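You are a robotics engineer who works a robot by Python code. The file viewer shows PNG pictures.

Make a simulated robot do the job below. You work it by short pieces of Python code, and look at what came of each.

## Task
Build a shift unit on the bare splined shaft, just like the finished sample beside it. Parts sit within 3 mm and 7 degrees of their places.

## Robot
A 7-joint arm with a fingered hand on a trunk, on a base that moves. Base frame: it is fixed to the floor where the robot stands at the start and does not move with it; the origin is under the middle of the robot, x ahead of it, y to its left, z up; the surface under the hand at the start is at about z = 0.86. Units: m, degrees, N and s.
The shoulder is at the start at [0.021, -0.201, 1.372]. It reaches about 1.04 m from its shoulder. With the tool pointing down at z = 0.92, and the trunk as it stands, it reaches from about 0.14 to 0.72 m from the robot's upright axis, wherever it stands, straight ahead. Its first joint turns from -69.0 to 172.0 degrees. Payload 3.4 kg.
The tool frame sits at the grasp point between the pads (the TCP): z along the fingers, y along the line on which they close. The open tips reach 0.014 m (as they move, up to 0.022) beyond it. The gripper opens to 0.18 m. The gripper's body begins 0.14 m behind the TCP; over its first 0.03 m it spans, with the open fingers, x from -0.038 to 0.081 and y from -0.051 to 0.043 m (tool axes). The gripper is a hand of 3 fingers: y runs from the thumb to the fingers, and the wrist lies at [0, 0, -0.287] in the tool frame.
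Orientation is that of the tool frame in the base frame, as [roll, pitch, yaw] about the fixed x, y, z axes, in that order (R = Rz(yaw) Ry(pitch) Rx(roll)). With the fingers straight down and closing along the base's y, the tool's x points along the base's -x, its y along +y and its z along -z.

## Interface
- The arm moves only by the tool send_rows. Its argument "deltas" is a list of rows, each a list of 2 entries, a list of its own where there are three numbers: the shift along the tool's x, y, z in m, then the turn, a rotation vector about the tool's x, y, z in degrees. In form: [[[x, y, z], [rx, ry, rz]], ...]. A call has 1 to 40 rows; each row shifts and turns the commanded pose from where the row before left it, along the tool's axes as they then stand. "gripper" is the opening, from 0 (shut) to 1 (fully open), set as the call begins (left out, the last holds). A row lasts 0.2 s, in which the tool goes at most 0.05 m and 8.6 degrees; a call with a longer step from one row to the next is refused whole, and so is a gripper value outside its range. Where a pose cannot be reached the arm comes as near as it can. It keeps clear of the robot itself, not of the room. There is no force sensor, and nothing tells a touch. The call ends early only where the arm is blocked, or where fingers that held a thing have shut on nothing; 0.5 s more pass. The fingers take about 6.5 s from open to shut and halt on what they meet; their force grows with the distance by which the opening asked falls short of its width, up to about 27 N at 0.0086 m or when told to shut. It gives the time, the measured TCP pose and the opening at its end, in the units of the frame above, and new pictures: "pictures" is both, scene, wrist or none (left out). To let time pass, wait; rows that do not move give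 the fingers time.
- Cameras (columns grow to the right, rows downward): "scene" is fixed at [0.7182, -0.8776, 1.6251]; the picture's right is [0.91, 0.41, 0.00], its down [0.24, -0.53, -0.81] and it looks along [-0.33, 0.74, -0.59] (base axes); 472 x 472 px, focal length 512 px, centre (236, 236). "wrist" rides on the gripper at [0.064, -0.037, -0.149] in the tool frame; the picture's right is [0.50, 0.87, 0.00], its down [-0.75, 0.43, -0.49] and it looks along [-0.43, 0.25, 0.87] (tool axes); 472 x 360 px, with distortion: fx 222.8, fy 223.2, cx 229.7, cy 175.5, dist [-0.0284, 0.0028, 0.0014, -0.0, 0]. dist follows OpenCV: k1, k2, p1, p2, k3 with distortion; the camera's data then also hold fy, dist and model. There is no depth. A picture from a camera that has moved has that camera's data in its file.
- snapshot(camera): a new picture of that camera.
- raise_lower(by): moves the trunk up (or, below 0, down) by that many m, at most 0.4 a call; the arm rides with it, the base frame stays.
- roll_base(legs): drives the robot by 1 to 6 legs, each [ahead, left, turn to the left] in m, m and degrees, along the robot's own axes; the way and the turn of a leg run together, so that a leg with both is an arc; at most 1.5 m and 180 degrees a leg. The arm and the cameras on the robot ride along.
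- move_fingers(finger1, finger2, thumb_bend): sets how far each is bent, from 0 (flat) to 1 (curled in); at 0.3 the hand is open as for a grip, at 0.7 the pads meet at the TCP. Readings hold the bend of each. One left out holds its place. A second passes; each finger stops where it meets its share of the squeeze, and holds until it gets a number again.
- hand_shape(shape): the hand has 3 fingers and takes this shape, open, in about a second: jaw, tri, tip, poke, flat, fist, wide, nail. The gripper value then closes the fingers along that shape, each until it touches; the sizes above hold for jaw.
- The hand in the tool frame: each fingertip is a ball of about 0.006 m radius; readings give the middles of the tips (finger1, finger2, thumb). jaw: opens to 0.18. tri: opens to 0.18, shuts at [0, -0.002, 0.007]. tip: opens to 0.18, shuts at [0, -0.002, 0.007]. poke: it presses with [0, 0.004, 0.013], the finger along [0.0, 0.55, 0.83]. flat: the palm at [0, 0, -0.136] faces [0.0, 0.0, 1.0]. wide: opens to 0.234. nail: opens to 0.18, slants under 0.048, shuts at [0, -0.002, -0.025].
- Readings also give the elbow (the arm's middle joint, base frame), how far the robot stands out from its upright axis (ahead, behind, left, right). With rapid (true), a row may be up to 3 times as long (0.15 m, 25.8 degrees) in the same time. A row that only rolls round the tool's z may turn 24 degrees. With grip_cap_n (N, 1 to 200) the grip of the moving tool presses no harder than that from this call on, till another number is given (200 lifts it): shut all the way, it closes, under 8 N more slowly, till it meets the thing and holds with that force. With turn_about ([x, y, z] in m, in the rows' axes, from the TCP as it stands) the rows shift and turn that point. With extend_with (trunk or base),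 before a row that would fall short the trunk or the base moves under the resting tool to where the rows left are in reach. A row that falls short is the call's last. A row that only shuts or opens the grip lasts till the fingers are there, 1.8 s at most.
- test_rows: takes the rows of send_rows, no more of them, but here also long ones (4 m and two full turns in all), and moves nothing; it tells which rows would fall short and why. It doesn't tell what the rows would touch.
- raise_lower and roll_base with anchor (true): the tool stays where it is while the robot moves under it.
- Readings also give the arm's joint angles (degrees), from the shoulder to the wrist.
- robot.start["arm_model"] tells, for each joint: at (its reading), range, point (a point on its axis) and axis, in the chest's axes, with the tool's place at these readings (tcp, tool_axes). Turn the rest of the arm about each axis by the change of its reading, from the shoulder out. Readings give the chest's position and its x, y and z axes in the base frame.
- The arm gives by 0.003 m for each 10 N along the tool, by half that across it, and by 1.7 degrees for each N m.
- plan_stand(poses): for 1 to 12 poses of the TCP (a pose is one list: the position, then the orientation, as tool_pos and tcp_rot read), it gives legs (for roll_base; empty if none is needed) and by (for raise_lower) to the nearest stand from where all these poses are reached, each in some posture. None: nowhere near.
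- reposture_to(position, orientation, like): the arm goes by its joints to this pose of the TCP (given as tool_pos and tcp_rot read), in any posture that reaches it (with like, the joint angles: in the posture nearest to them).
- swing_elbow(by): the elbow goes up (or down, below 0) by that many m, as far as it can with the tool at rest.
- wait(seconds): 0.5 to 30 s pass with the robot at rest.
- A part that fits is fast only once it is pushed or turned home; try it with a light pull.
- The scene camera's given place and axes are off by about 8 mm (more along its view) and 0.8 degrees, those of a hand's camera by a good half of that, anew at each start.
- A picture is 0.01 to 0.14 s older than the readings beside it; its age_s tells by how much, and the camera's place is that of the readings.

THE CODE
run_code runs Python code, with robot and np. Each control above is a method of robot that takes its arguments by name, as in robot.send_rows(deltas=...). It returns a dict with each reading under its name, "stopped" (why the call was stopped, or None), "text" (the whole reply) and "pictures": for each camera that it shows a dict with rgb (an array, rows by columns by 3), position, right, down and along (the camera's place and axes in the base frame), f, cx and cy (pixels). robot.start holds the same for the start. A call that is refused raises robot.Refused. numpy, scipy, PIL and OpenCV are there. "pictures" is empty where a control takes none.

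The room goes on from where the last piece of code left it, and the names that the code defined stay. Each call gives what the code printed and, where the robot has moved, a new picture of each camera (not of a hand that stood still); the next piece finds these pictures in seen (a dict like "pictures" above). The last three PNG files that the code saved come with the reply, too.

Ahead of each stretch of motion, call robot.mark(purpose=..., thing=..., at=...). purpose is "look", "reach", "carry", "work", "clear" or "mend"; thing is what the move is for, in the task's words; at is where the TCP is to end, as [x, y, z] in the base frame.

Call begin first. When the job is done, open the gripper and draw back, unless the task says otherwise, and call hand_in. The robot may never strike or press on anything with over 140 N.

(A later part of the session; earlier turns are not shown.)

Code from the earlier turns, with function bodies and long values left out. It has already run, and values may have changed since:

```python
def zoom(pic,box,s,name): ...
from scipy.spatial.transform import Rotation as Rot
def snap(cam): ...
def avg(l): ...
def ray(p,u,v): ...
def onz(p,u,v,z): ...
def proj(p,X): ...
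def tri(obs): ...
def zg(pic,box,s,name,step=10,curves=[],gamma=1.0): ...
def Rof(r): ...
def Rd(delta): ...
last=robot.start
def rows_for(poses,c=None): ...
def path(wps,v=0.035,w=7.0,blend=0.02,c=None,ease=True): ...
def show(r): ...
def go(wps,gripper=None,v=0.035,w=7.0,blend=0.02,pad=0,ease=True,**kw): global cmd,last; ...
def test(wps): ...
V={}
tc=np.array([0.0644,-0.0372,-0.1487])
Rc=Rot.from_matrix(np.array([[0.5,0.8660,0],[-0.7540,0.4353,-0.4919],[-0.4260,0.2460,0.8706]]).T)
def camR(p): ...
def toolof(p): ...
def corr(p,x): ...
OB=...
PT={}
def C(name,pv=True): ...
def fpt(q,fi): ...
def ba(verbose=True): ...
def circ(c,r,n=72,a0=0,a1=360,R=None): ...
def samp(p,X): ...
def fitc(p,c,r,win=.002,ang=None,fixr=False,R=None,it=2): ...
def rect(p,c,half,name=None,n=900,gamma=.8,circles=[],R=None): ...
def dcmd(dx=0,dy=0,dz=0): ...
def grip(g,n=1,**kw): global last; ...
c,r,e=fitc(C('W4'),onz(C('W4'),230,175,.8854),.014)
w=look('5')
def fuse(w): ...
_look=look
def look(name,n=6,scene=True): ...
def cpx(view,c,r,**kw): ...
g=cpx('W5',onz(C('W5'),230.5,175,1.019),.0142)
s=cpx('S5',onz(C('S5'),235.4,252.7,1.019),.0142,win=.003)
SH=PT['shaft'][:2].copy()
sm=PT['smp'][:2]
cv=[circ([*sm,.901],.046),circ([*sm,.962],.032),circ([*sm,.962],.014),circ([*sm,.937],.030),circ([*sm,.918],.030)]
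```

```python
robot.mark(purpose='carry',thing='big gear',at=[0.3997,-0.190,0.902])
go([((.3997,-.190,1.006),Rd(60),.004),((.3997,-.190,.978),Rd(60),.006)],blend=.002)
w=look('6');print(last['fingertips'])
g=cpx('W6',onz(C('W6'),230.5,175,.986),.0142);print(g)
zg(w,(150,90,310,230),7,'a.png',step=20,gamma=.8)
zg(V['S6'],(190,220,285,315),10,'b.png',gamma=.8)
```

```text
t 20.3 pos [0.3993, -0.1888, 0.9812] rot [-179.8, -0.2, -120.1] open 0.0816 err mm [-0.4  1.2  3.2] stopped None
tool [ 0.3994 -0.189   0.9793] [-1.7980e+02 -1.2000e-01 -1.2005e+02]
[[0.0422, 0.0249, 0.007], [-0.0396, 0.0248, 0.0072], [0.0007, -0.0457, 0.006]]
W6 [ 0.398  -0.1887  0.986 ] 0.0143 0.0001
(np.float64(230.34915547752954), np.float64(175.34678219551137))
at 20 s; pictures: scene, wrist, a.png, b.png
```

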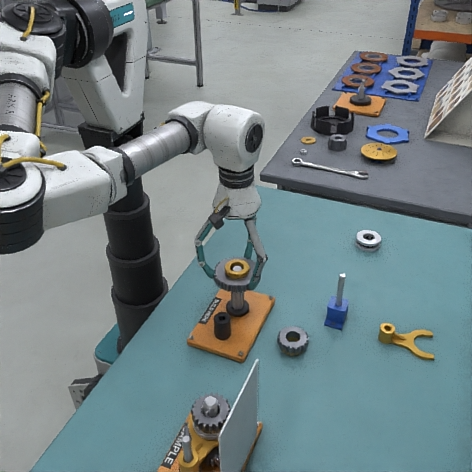

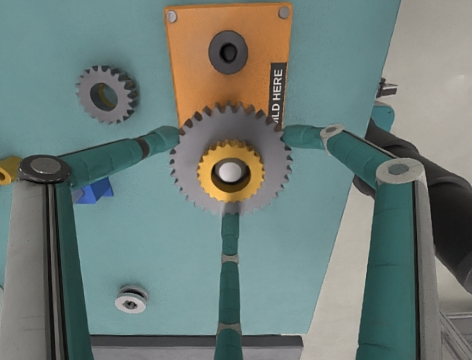

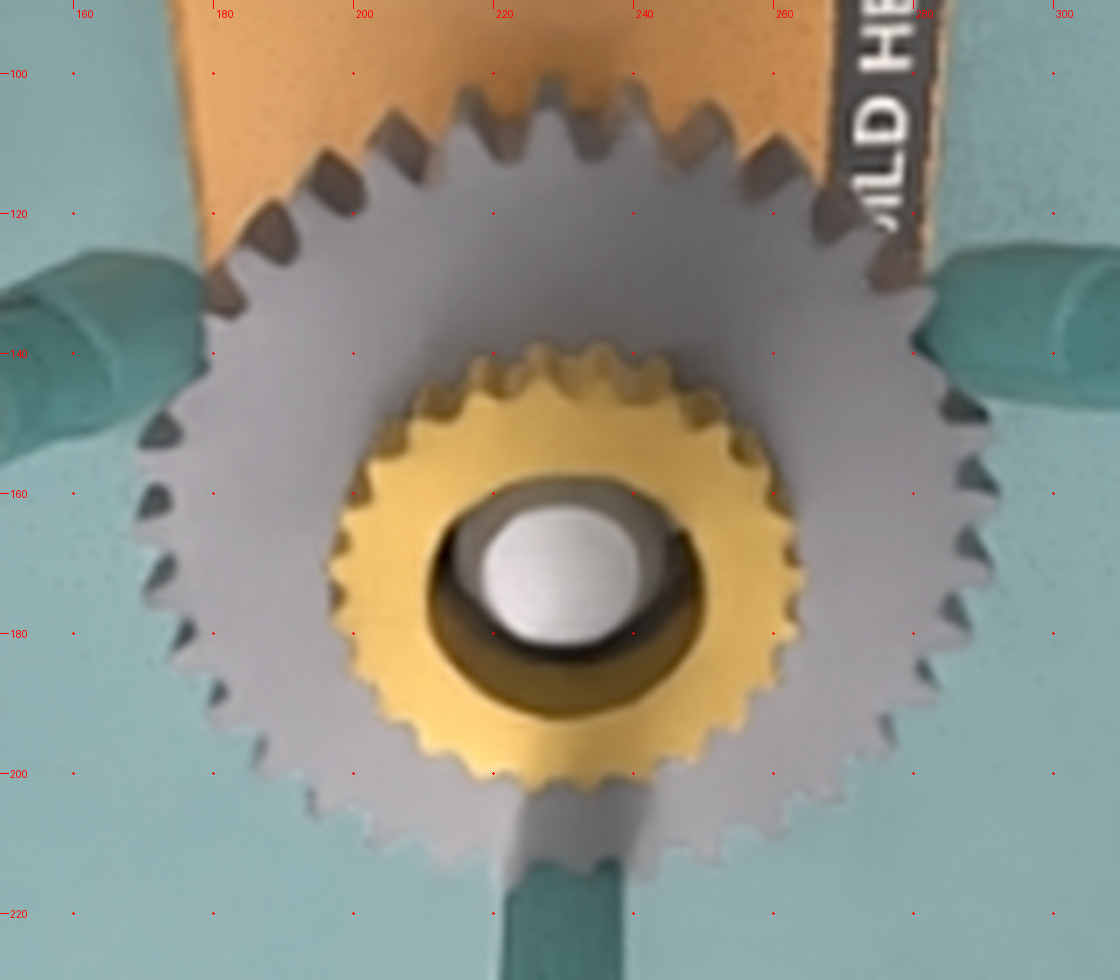

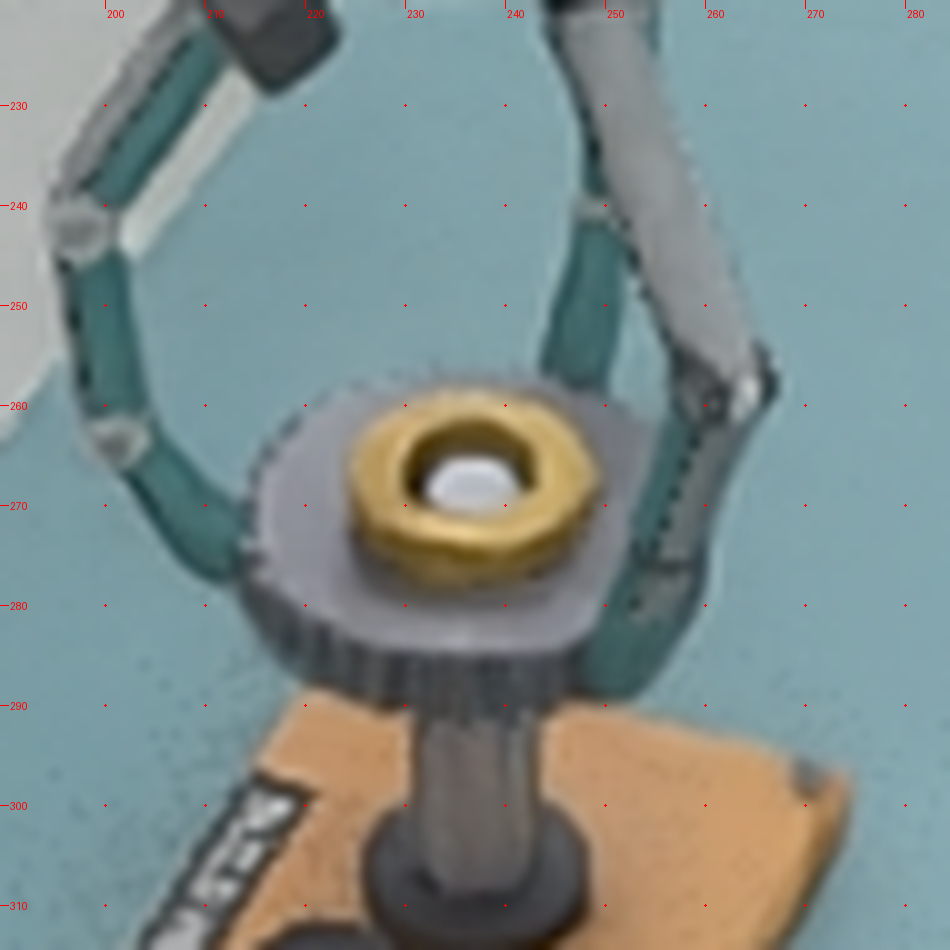

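```python
go([((.400,-.1905,.912),Rd(60),.014),((.400,-.1905,.9005),Rd(60),.005)])
w=look('7');print(last['fingertips'])
g=cpx('W7',onz(C('W7'),230.5,175,.910),.0142,ang=np.arange(190,350,5));print(g)
cv=[circ([*SH,.910],.0142),circ([*SH,.910],.024),circ([*SH,.90],.046)]
zg(C('W7'),(130,0,330,280),4,'a.png',step=20,gamma=.8,curves=cv)
zg(C('S7'),(190,250,285,345),10,'b.png',gamma=.8,curves=cv)
```

```text
t 22.6 pos [0.3978, -0.1897, 0.9034] rot [-179.9, -0.1, -120.1] open 0.0816 err mm [-2.2  0.8  2.9] stopped None
tool [ 0.3991 -0.1898  0.9024] [-1.7993e+02 -7.0000e-02 -1.2008e+02]
[[0.0416, 0.0251, 0.0069], [-0.0416, 0.0245, 0.0066], [0.0007, -0.0457, 0.006]]
W7 [ 0.3978 -0.1893  0.91  ] 0.0146 0.00012
(np.float64(230.19388792186254), np.float64(176.08749206183148))
at 23 s; pictures: scene, wrist, a.png, b.png
```

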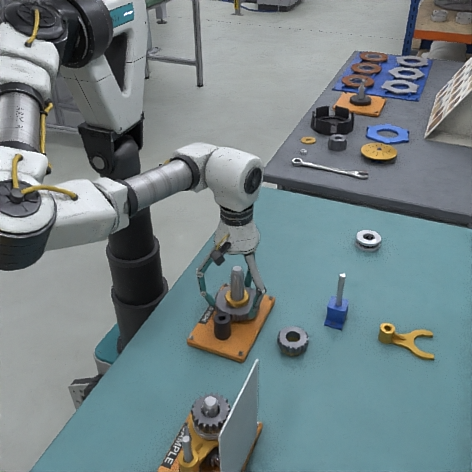

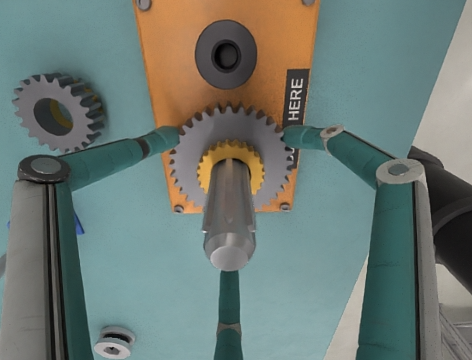

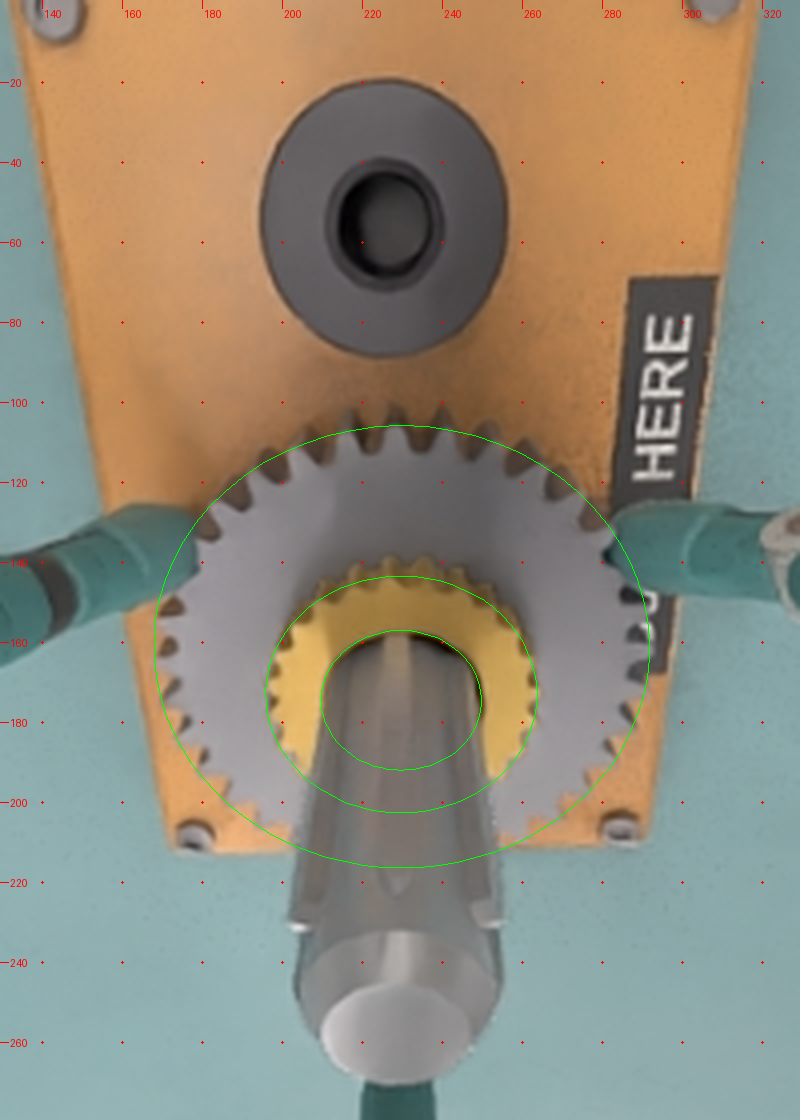

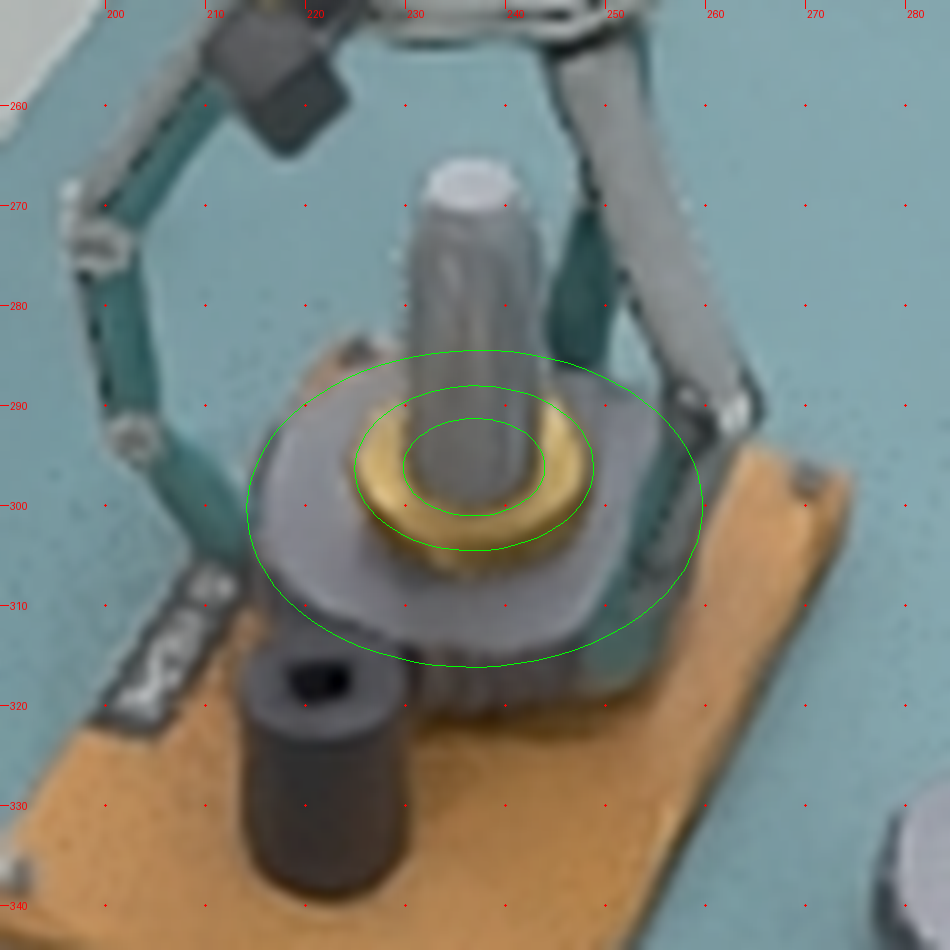

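```python
robot.mark(purpose='clear',thing='big gear',at=[0.40,-0.19,1.02])
grip(0.6)
w=look('8')
OB['boss']['W8']=cpx('W8',onz(C('W8'),225.5,55,.921),.016)
OB['sg']['W8']=cpx('W8',PT['sg'],.014)
zg(C('W8'),(150,95,310,285),6,'a.png',gamma=.8,curves=cv)
zg(C('W8'),(85,315,145,360),16,'b.png',gamma=.8)
rect(C('W6'),[.5884,.151,.885],.04,'c.png',n=700)
```

```text
t 24.0 pos [0.3988, -0.1907, 0.9017] rot [-179.9, -0.2, -120.1] open 0.1073 err mm [-1.2 -0.2  1.2] stopped None
[[0.0517, 0.03, 0.0074], [-0.0516, 0.03, 0.0067], [0.0004, -0.0616, 0.0066]]
tool [ 0.3992 -0.1903  0.901 ] [-1.7991e+02 -1.6000e-01 -1.2007e+02]
W8 [ 0.4008 -0.2651  0.921 ] 0.0159 1e-05
W8 [ 0.5291 -0.2256  0.8873] 0.014 8e-05
at 24 s; pictures: scene, wrist, a.png, b.png, c.png
```

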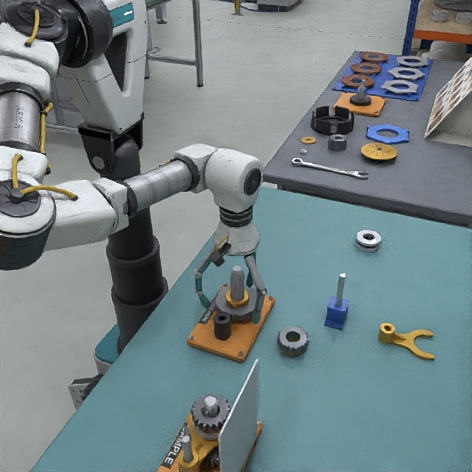

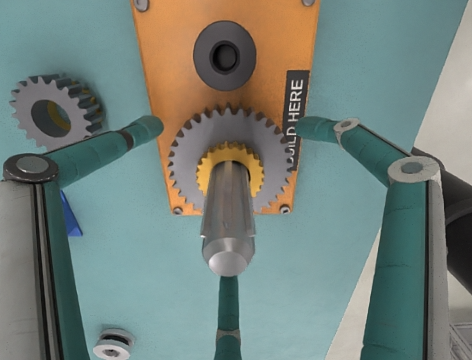

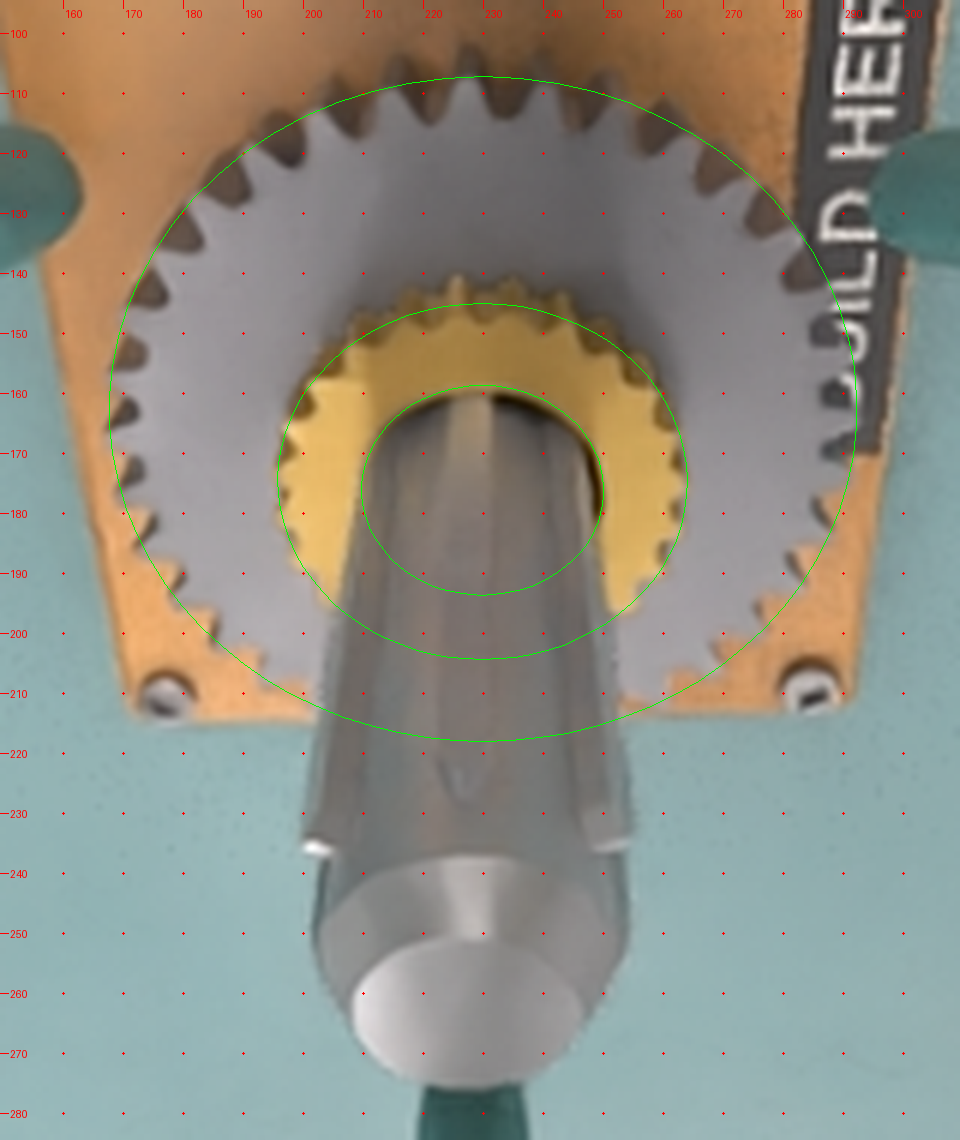

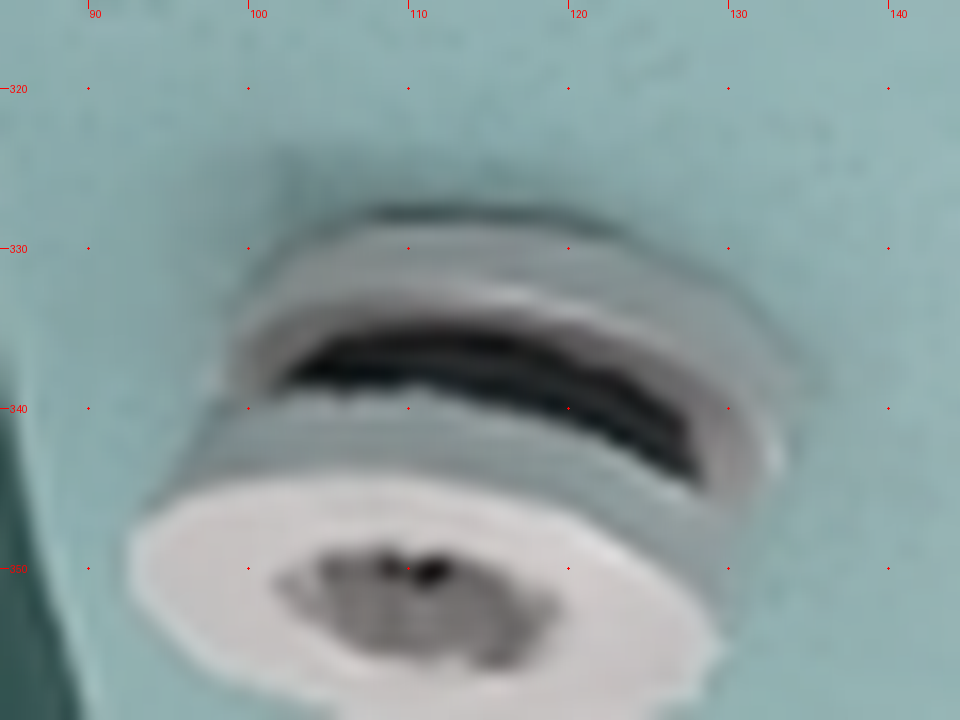

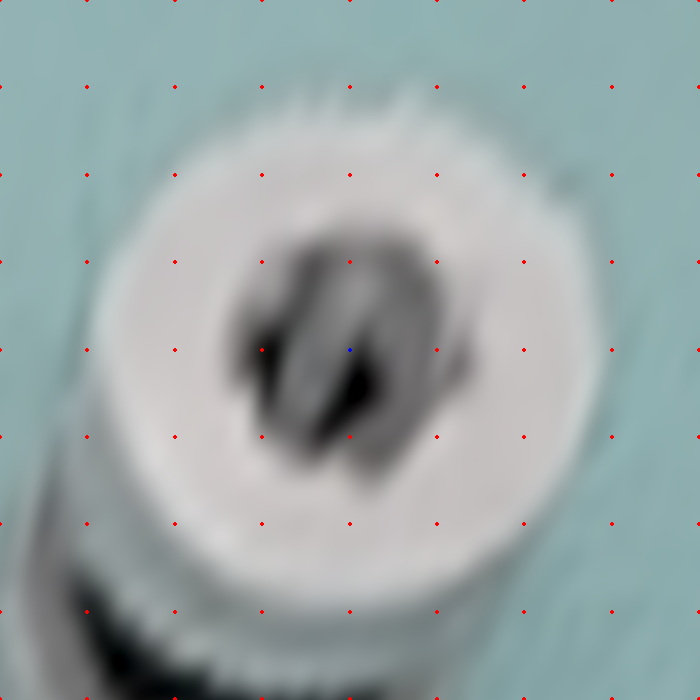

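```python
OB['s3']['W8']=(177.3,210.7);OB['s4']['W8']=(284.4,208.8);OB['s2']['W8']=(141.5,4.5)
OB['shaft']['W8']=cpx('W8',onz(C('W8'),227.3,263.5,.9839),.008,win=.001)
del OB['s2']['W8']
robot.mark(purpose='reach',thing='sleeve',at=[0.588,0.151,0.889])
go([((.400,-.1905,1.03),Rd(60),.03),((.52,.02,1.01),Rd(40)),((.588,.151,.96),Rd(30)),((.588,.151,.918),Rd(30),.02)],blend=.025)
w=look('9')
c,r,e=fitc(C('W9'),[.588,.151,.885],.029,win=.003);print(c,r,e)
rect(C('W9'),c,.035,'a.png',circles=[.029,.014,.012])
zg(C('S9'),(330,175,410,260),11,'b.png',gamma=.8)
```

```text
W8 [ 0.3989 -0.1912  0.9839] 0.0079 0.00011
t 28.6 pos [0.5885, 0.151, 0.9189] rot [180.0, 0.1, -150.0] open 0.1073 err mm [0.5 0.  0.9] stopped None
tool [0.5883 0.1514 0.9183] [-1.7997e+02  6.0000e-02 -1.4999e+02]
[0.58879852 0.15240911 0.885     ] 0.028369356099749558 0.00013676704460374202
at 29 s; pictures: scene, wrist, a.png, b.png
```

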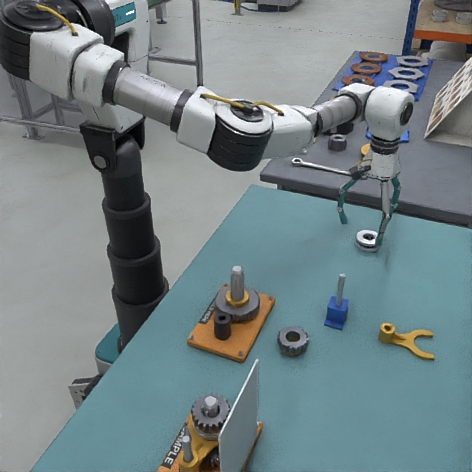

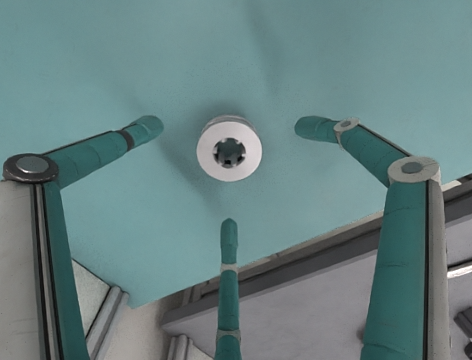

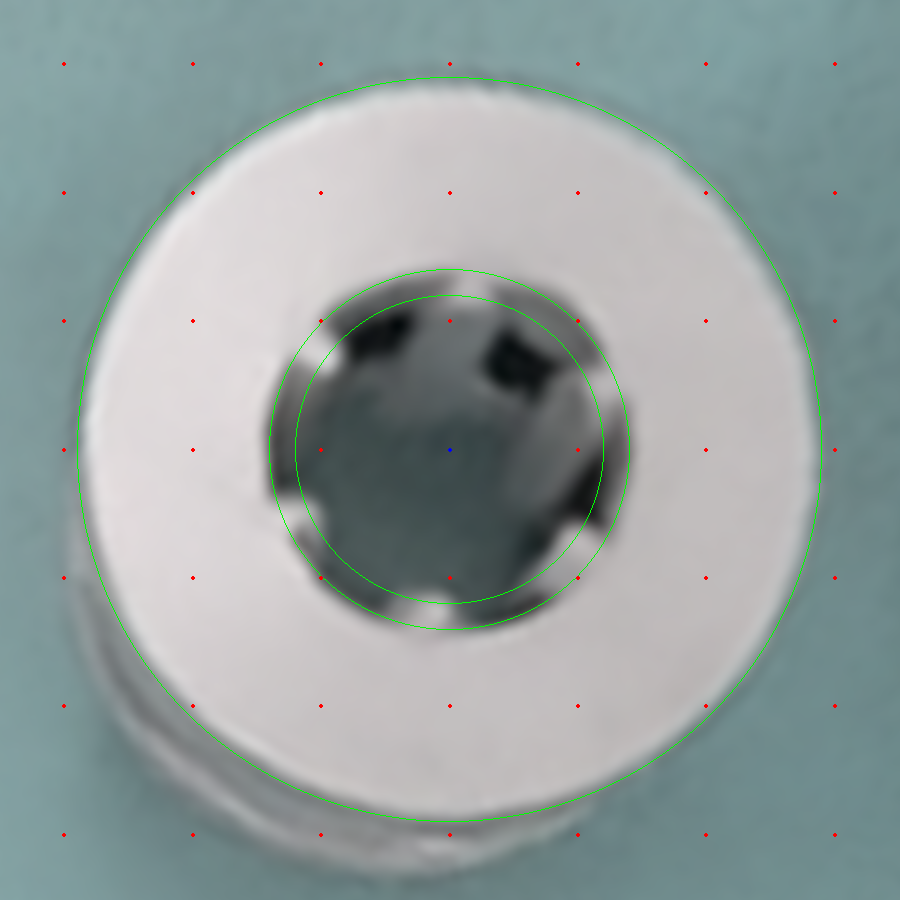

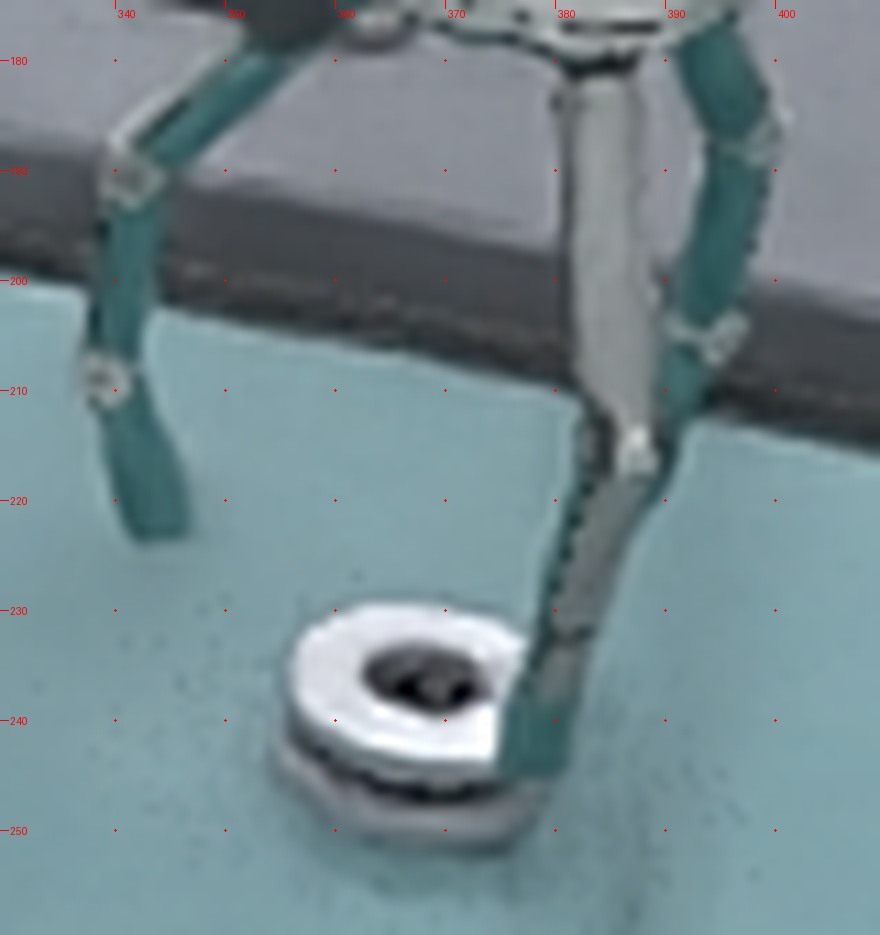

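```python
OB['slv']={'W9':cpx('W9',[.5888,.1524,.885],.0284),'W5':cpx('W5',[.588,.151,.885],.0284,win=.004),'W8':cpx('W8',onz(C('W8'),110.7,352.6,.885),.0284,win=.004,ang=np.arange(130,400,5)),'S0':cpx('S0',[.588,.151,.885],.0284,win=.004)}
ba()
b=PT['slv'];cv=[circ(b-[0,0,d],.029,a0=160,a1=380) for d in (0,.008,.017,.025)]
zg(C('W8'),(85,315,145,360),16,'a.png',gamma=.8,curves=cv)
zg(C('S0'),(345,220,395,260),18,'b.png',gamma=.8,curves=cv)
zg(C('W9'),(185,105,275,190),10,'c.png',gamma=.8,curves=cv)
```

```text
W9 [0.5888 0.1524 0.885 ] 0.0284 0.0001
W5 [0.5882 0.1507 0.885 ] 0.0285 0.00022
W8 [0.5877 0.1483 0.885 ] 0.0286 0.00033
S0 [0.5885 0.1503 0.885 ] 0.0286 0.00037
cost 30.74455685830904 134
S [1.1 2.2 5.4] [-0.73 -0.85  0.18]
W [ 1.7 -5.9  1.4] [-0.48 -0.19 -0.21] sd [0.4 0.5 0.8] [0.09 0.07 0.07]
finger [ 0.0765  0.0084 -0.0807  0.0924  0.0074 -0.0319] [-0.3  0.9  0.   0.2 -0.3  1.4 -0.2  0.1 -1.  -0.4  1.  -0.2  0.3 -0.3
 -0.7 -0.   0.9  0.8 -0.5  1.1 -0.1 -0.4 -0.7 -1.1  0.4 -0.7  0.9 -0.1
 -0.  -0.3  0.2 -0.8 -0.8  0.1 -0.6 -0.5]
s1 [ 0.3499 -0.2978  0.8768] {'S0': [0.3, 0.0], 'W0': [-0.1, -0.1], 'W1': [-0.1, 0.1], 'W2': [-0.2, -0.1], 'W5': [0.1, 0.2]}
s2 [ 0.4527 -0.295   0.8767] {'S0': [0.0, 0.2], 'W0': [0.2, 0.1], 'W1': [0.2, 0.0], 'W2': [0.3, 0.1], 'W5': [0.1, -0.3]}
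s3 [ 0.4484 -0.1324  0.8765] {'S0': [-0.1, -0.1], 'W0': [-0.1, 0.0], 'W2': [-0.0, 0.2], 'W8': [0.1, -0.0]}
s4 [ 0.3454 -0.1352  0.8767] {'S0': [0.3, -0.1], 'W0': [0.5, -0.2], 'W1': [-0.4, 0.1], 'W2': [-0.0, -0.0], 'W8': [0.1, 0.1]}
boss [ 0.4004 -0.2649  0.9207] {'S0': [-0.1, -0.3], 'W0': [-0.1, 0.0], 'W1': [-0.0, -0.1], 'W2': [0.0, -0.1], 'W5': [-0.3, -0.0], 'W8': [0.0, 0.0]}
shaft [ 0.3984 -0.1897  0.9832] {'S0': [0.0, 0.1], 'W0': [-0.3, 0.1], 'W2': [0.0, 0.0], 'W8': [0.1, 0.0]}
sg [ 0.5297 -0.225   0.8866] {'S0': [-0.2, 0.1], 'W0': [-0.1, -0.0], 'W1': [0.1, -0.2], 'W2': [0.1, -0.2], 'W5': [-0.1, 0.1], 'W8': [-0.1, 0.0]}
smp [ 0.486  -0.4769  0.9818] {'S0': [-0.2, 0.3], 'W0': [0.4, 0.2], 'W1': [0.0, 0.1]}
smprail [ 0.4885 -0.5518  0.9967] {'S0': [0.1, -0.1], 'W0': [0.0, -0.1], 'W1': [-0.1, -0.0]}
rail [ 0.5862 -0.1143  0.9724] {'S0': [-0.0, 0.3], 'W0': [0.1, 0.3], 'W2': [0.0, -0.0]}
fork [ 0.689  -0.1326  0.8889] {'S0': [-0.1, 0.0], 'W0': [-0.1, -0.2], 'W1': [0.1, 0.0], 'W2': [0.1, 0.1]}
p1 [ 0.4379 -0.5853  0.8767] {'W0': [0.1, -0.0], 'W1': [-0.0, 0.0]}
p4 [ 0.4332 -0.4225  0.8767] {'W0': [-0.5, -0.0], 'W1': [0.2, -0.1]}
p3 [ 0.5363 -0.42    0.8766] {'W1': [0.0, 0.3], 'W2': [-0.1, -0.2]}
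l1 [ 0.3583 -0.2562  0.8763] {'S0': [0.0, 0.2], 'W0': [-0.4, 0.0], 'W1': [0.3, 0.1], 'W2': [-0.1, -0.1], 'W5': [0.1, 0.0]}
l2 [ 0.3556 -0.1761  0.8753] {'S0': [-0.0, -0.2], 'W0': [-0.5, 0.0], 'W2': [0.0, -0.1]}
l3 [ 0.3403 -0.1764  0.8757] {'S0': [-0.3, 0.1], 'W0': [0.1, 0.1], 'W2': [0.1, 0.1]}
l4 [ 0.3425 -0.2566  0.876 ] {'S0': [-0.1, -0.1], 'W0': [0.2, -0.4], 'W2': [0.0, 0.2], 'W5': [-0.0, -0.0]}
sign1 [ 0.5474 -0.5646  1.0588] {'S0': [-0.1, 0.1], 'W0': [0.1, 0.1]}
sign2 [ 0.5429 -0.4363  1.0583] {'S0': [0.2, -0.4], 'W1': [-0.2, -0.2]}
big [0.3385 0.1518 0.8853] {'S0': [-0.1, 0.3], 'W0': [0.1, 0.1], 'W3': [-0.0, 0.0]}
wr [0.2954 0.4772 0.8683] {'S0': [-0.0, -0.1], 'W3': [-0.0, -0.1]}
slv [0.589  0.153  0.8836] {'W9': [0.0, -0.1], 'W5': [0.0, -0.0], 'W8': [0.0, -0.0], 'S0': [0.2, -0.2]}
at 29 s; pictures: a.png, b.png, c.png
```

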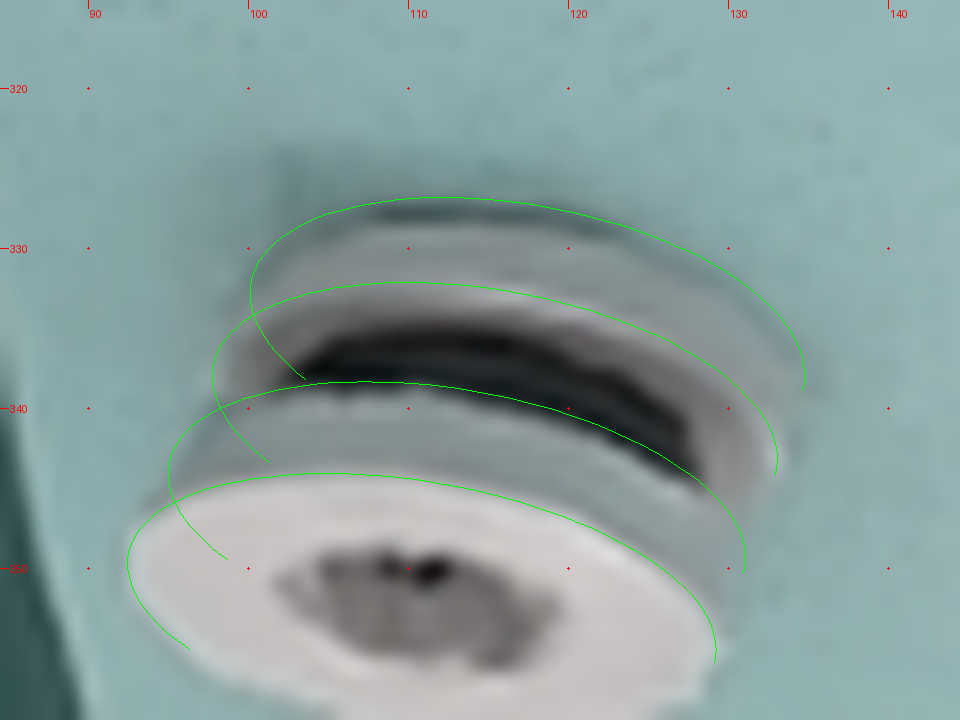

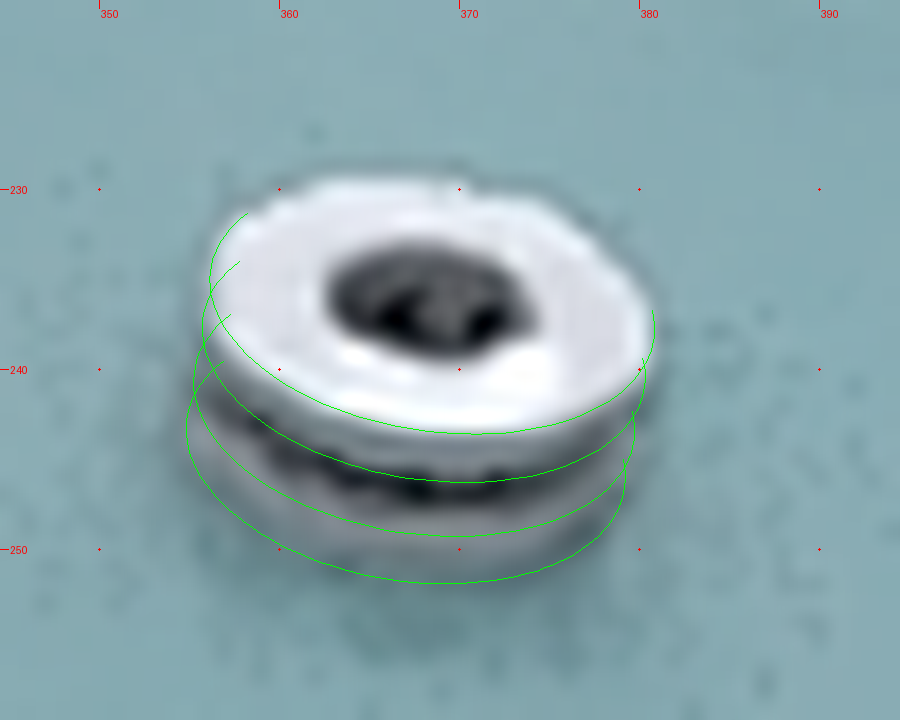

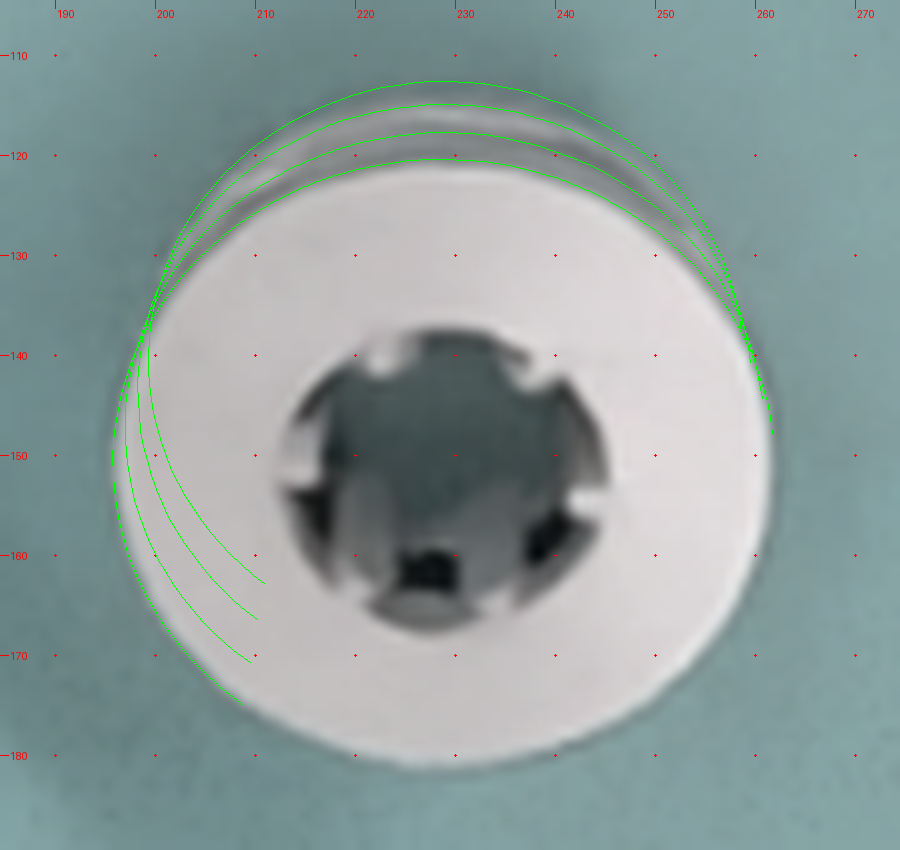

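```python
SH=PT['shaft'][:2].copy()
robot.mark(purpose='reach',thing='sleeve',at=[0.589,0.153,0.887])
go([((.5888,.1526,.8868),Rd(30),.009)],gripper=0.39)
grip(0.0)
w=look('10')
c,r,e=fitc(C('W10'),PT['slv'],.0286,win=.003);print(c,r,e,proj(C('W10'),c))
def teeth(p,c,rr=(.0128,.0133)):
    a=np.radians(np.arange(0,360,2));I=np.mean([samp(p,c+r*np.stack([np.cos(a),np.sin(a),0*a],1)).mean(1) for r in rr],axis=0)
    return np.degrees(np.angle((I*np.exp(6j*a)).sum()))/6%60
print(teeth(C('W10'),c),teeth(C('W9'),PT['slv']))
rect(C('W10'),c,.045,'a.png',circles=[.029,.014])
zg(C('S10'),(330,185,410,270),11,'b.png',gamma=.8)
```

```text
t 30.2 pos [0.5884, 0.1527, 0.8881] rot [180.0, 0.1, -150.0] open 0.0699 err mm [-0.4  0.1  1.3] stopped None
t 31.7 pos [0.5869, 0.1539, 0.8875] rot [180.0, 0.1, -150.0] open 0.0529 err mm [-1.9  1.3  0.7] stopped None
[[0.0272, 0.0161, 0.0073], [-0.0276, 0.0177, 0.0072], [-0.0006, -0.0297, 0.0058]]
tool [0.5883 0.1537 0.887 ] [-1.7998e+02  1.0000e-01 -1.5003e+02]
[0.58750687 0.15499397 0.88356257] 0.02865802138977001 0.00014753114381233987 [[229.95793574 168.95488207]]
20.612275872609832 22.59362359423663
at 32 s; pictures: scene, wrist, a.png, b.png
```

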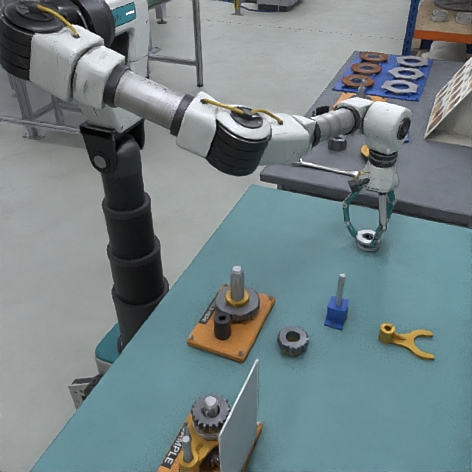

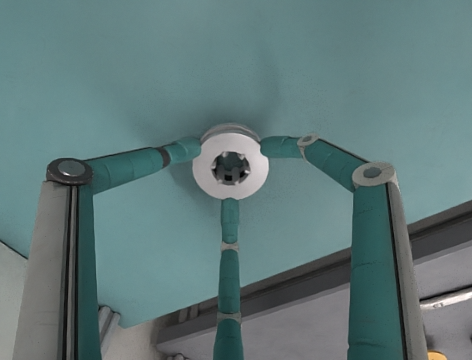

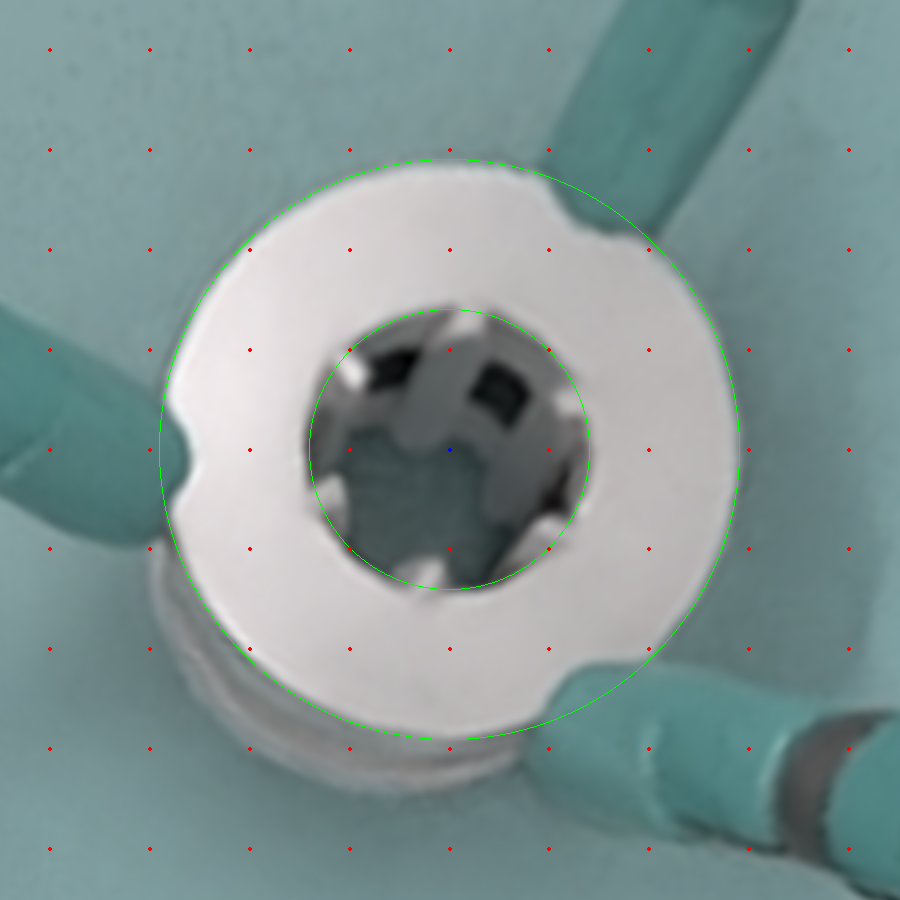

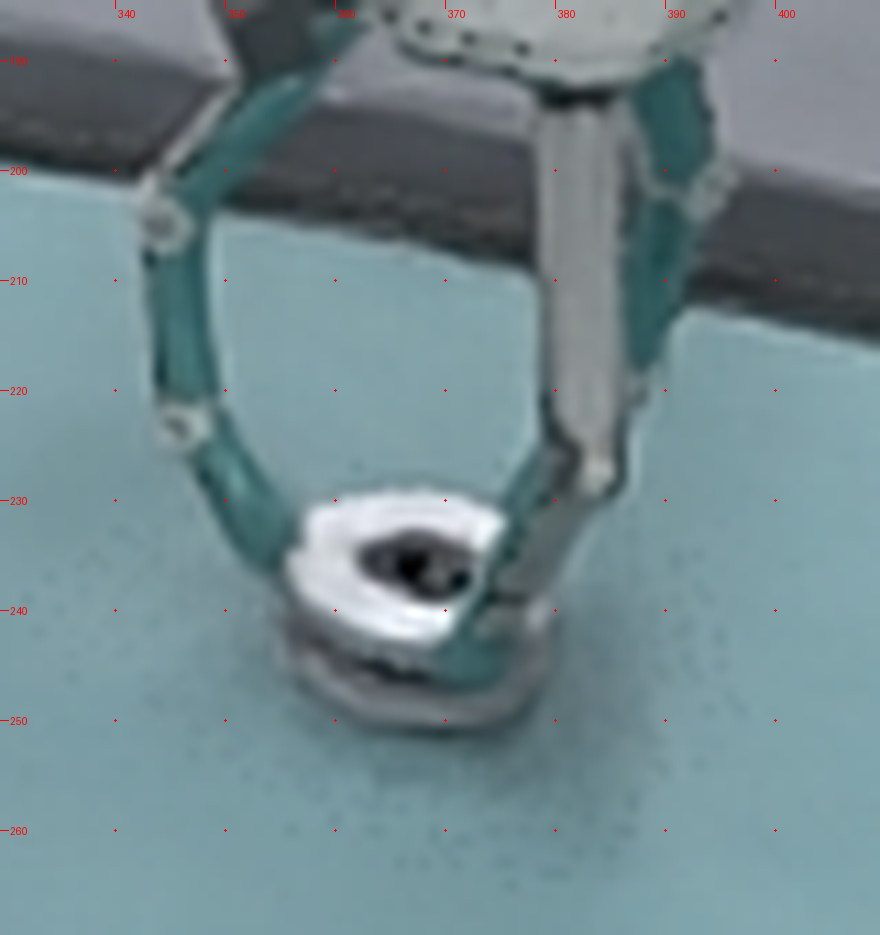

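```python
robot.mark(purpose='carry',thing='sleeve',at=[0.3987,-0.191,0.938])
go([((.5888,.1526,.93),Rd(30),.02),((.51,.0,1.04),Rd(20)),((.3987,-.1912,1.042),Rd(10),.03),((.3987,-.1912,1.018),Rd(10),.012)],blend=.03)
w=look('11');print(last['fingertips'])
zg(w,(0,0,472,360),3,'a.png',step=20,gamma=.8)
zg(V['S11'],(195,215,280,300),11,'b.png',gamma=.8)
print({k:proj(C('W11'),PT[k])[0].round(1) for k in ('s1','s2','s3','s4','boss','sg','rail','fork','shaft')})
```

```text
t 36.1 pos [0.3964, -0.1901, 1.0202] rot [-179.9, -0.2, -170.0] open 0.0529 err mm [-2.3  1.1  2.2] stopped None
tool [ 0.398  -0.1908  1.0197] [-1.7985e+02 -1.6000e-01 -1.7000e+02]
[[0.0272, 0.0161, 0.0073], [-0.0276, 0.0177, 0.0072], [-0.0006, -0.0297, 0.0058]]
{'s1': array([182.3,  21.1]), 's2': array([137.8,  98.2]), 's3': array([237.8, 169.6]), 's4': array([288.6, 114.7]), 'boss': array([172.7,  85.3]), 'sg': array([152.4, 174.3]), 'rail': array([183.1, 278.7]), 'fork': array([152. , 260.8]), 'shaft': array([229.3, 151.7])}
at 36 s; pictures: scene, wrist, a.png, b.png
```

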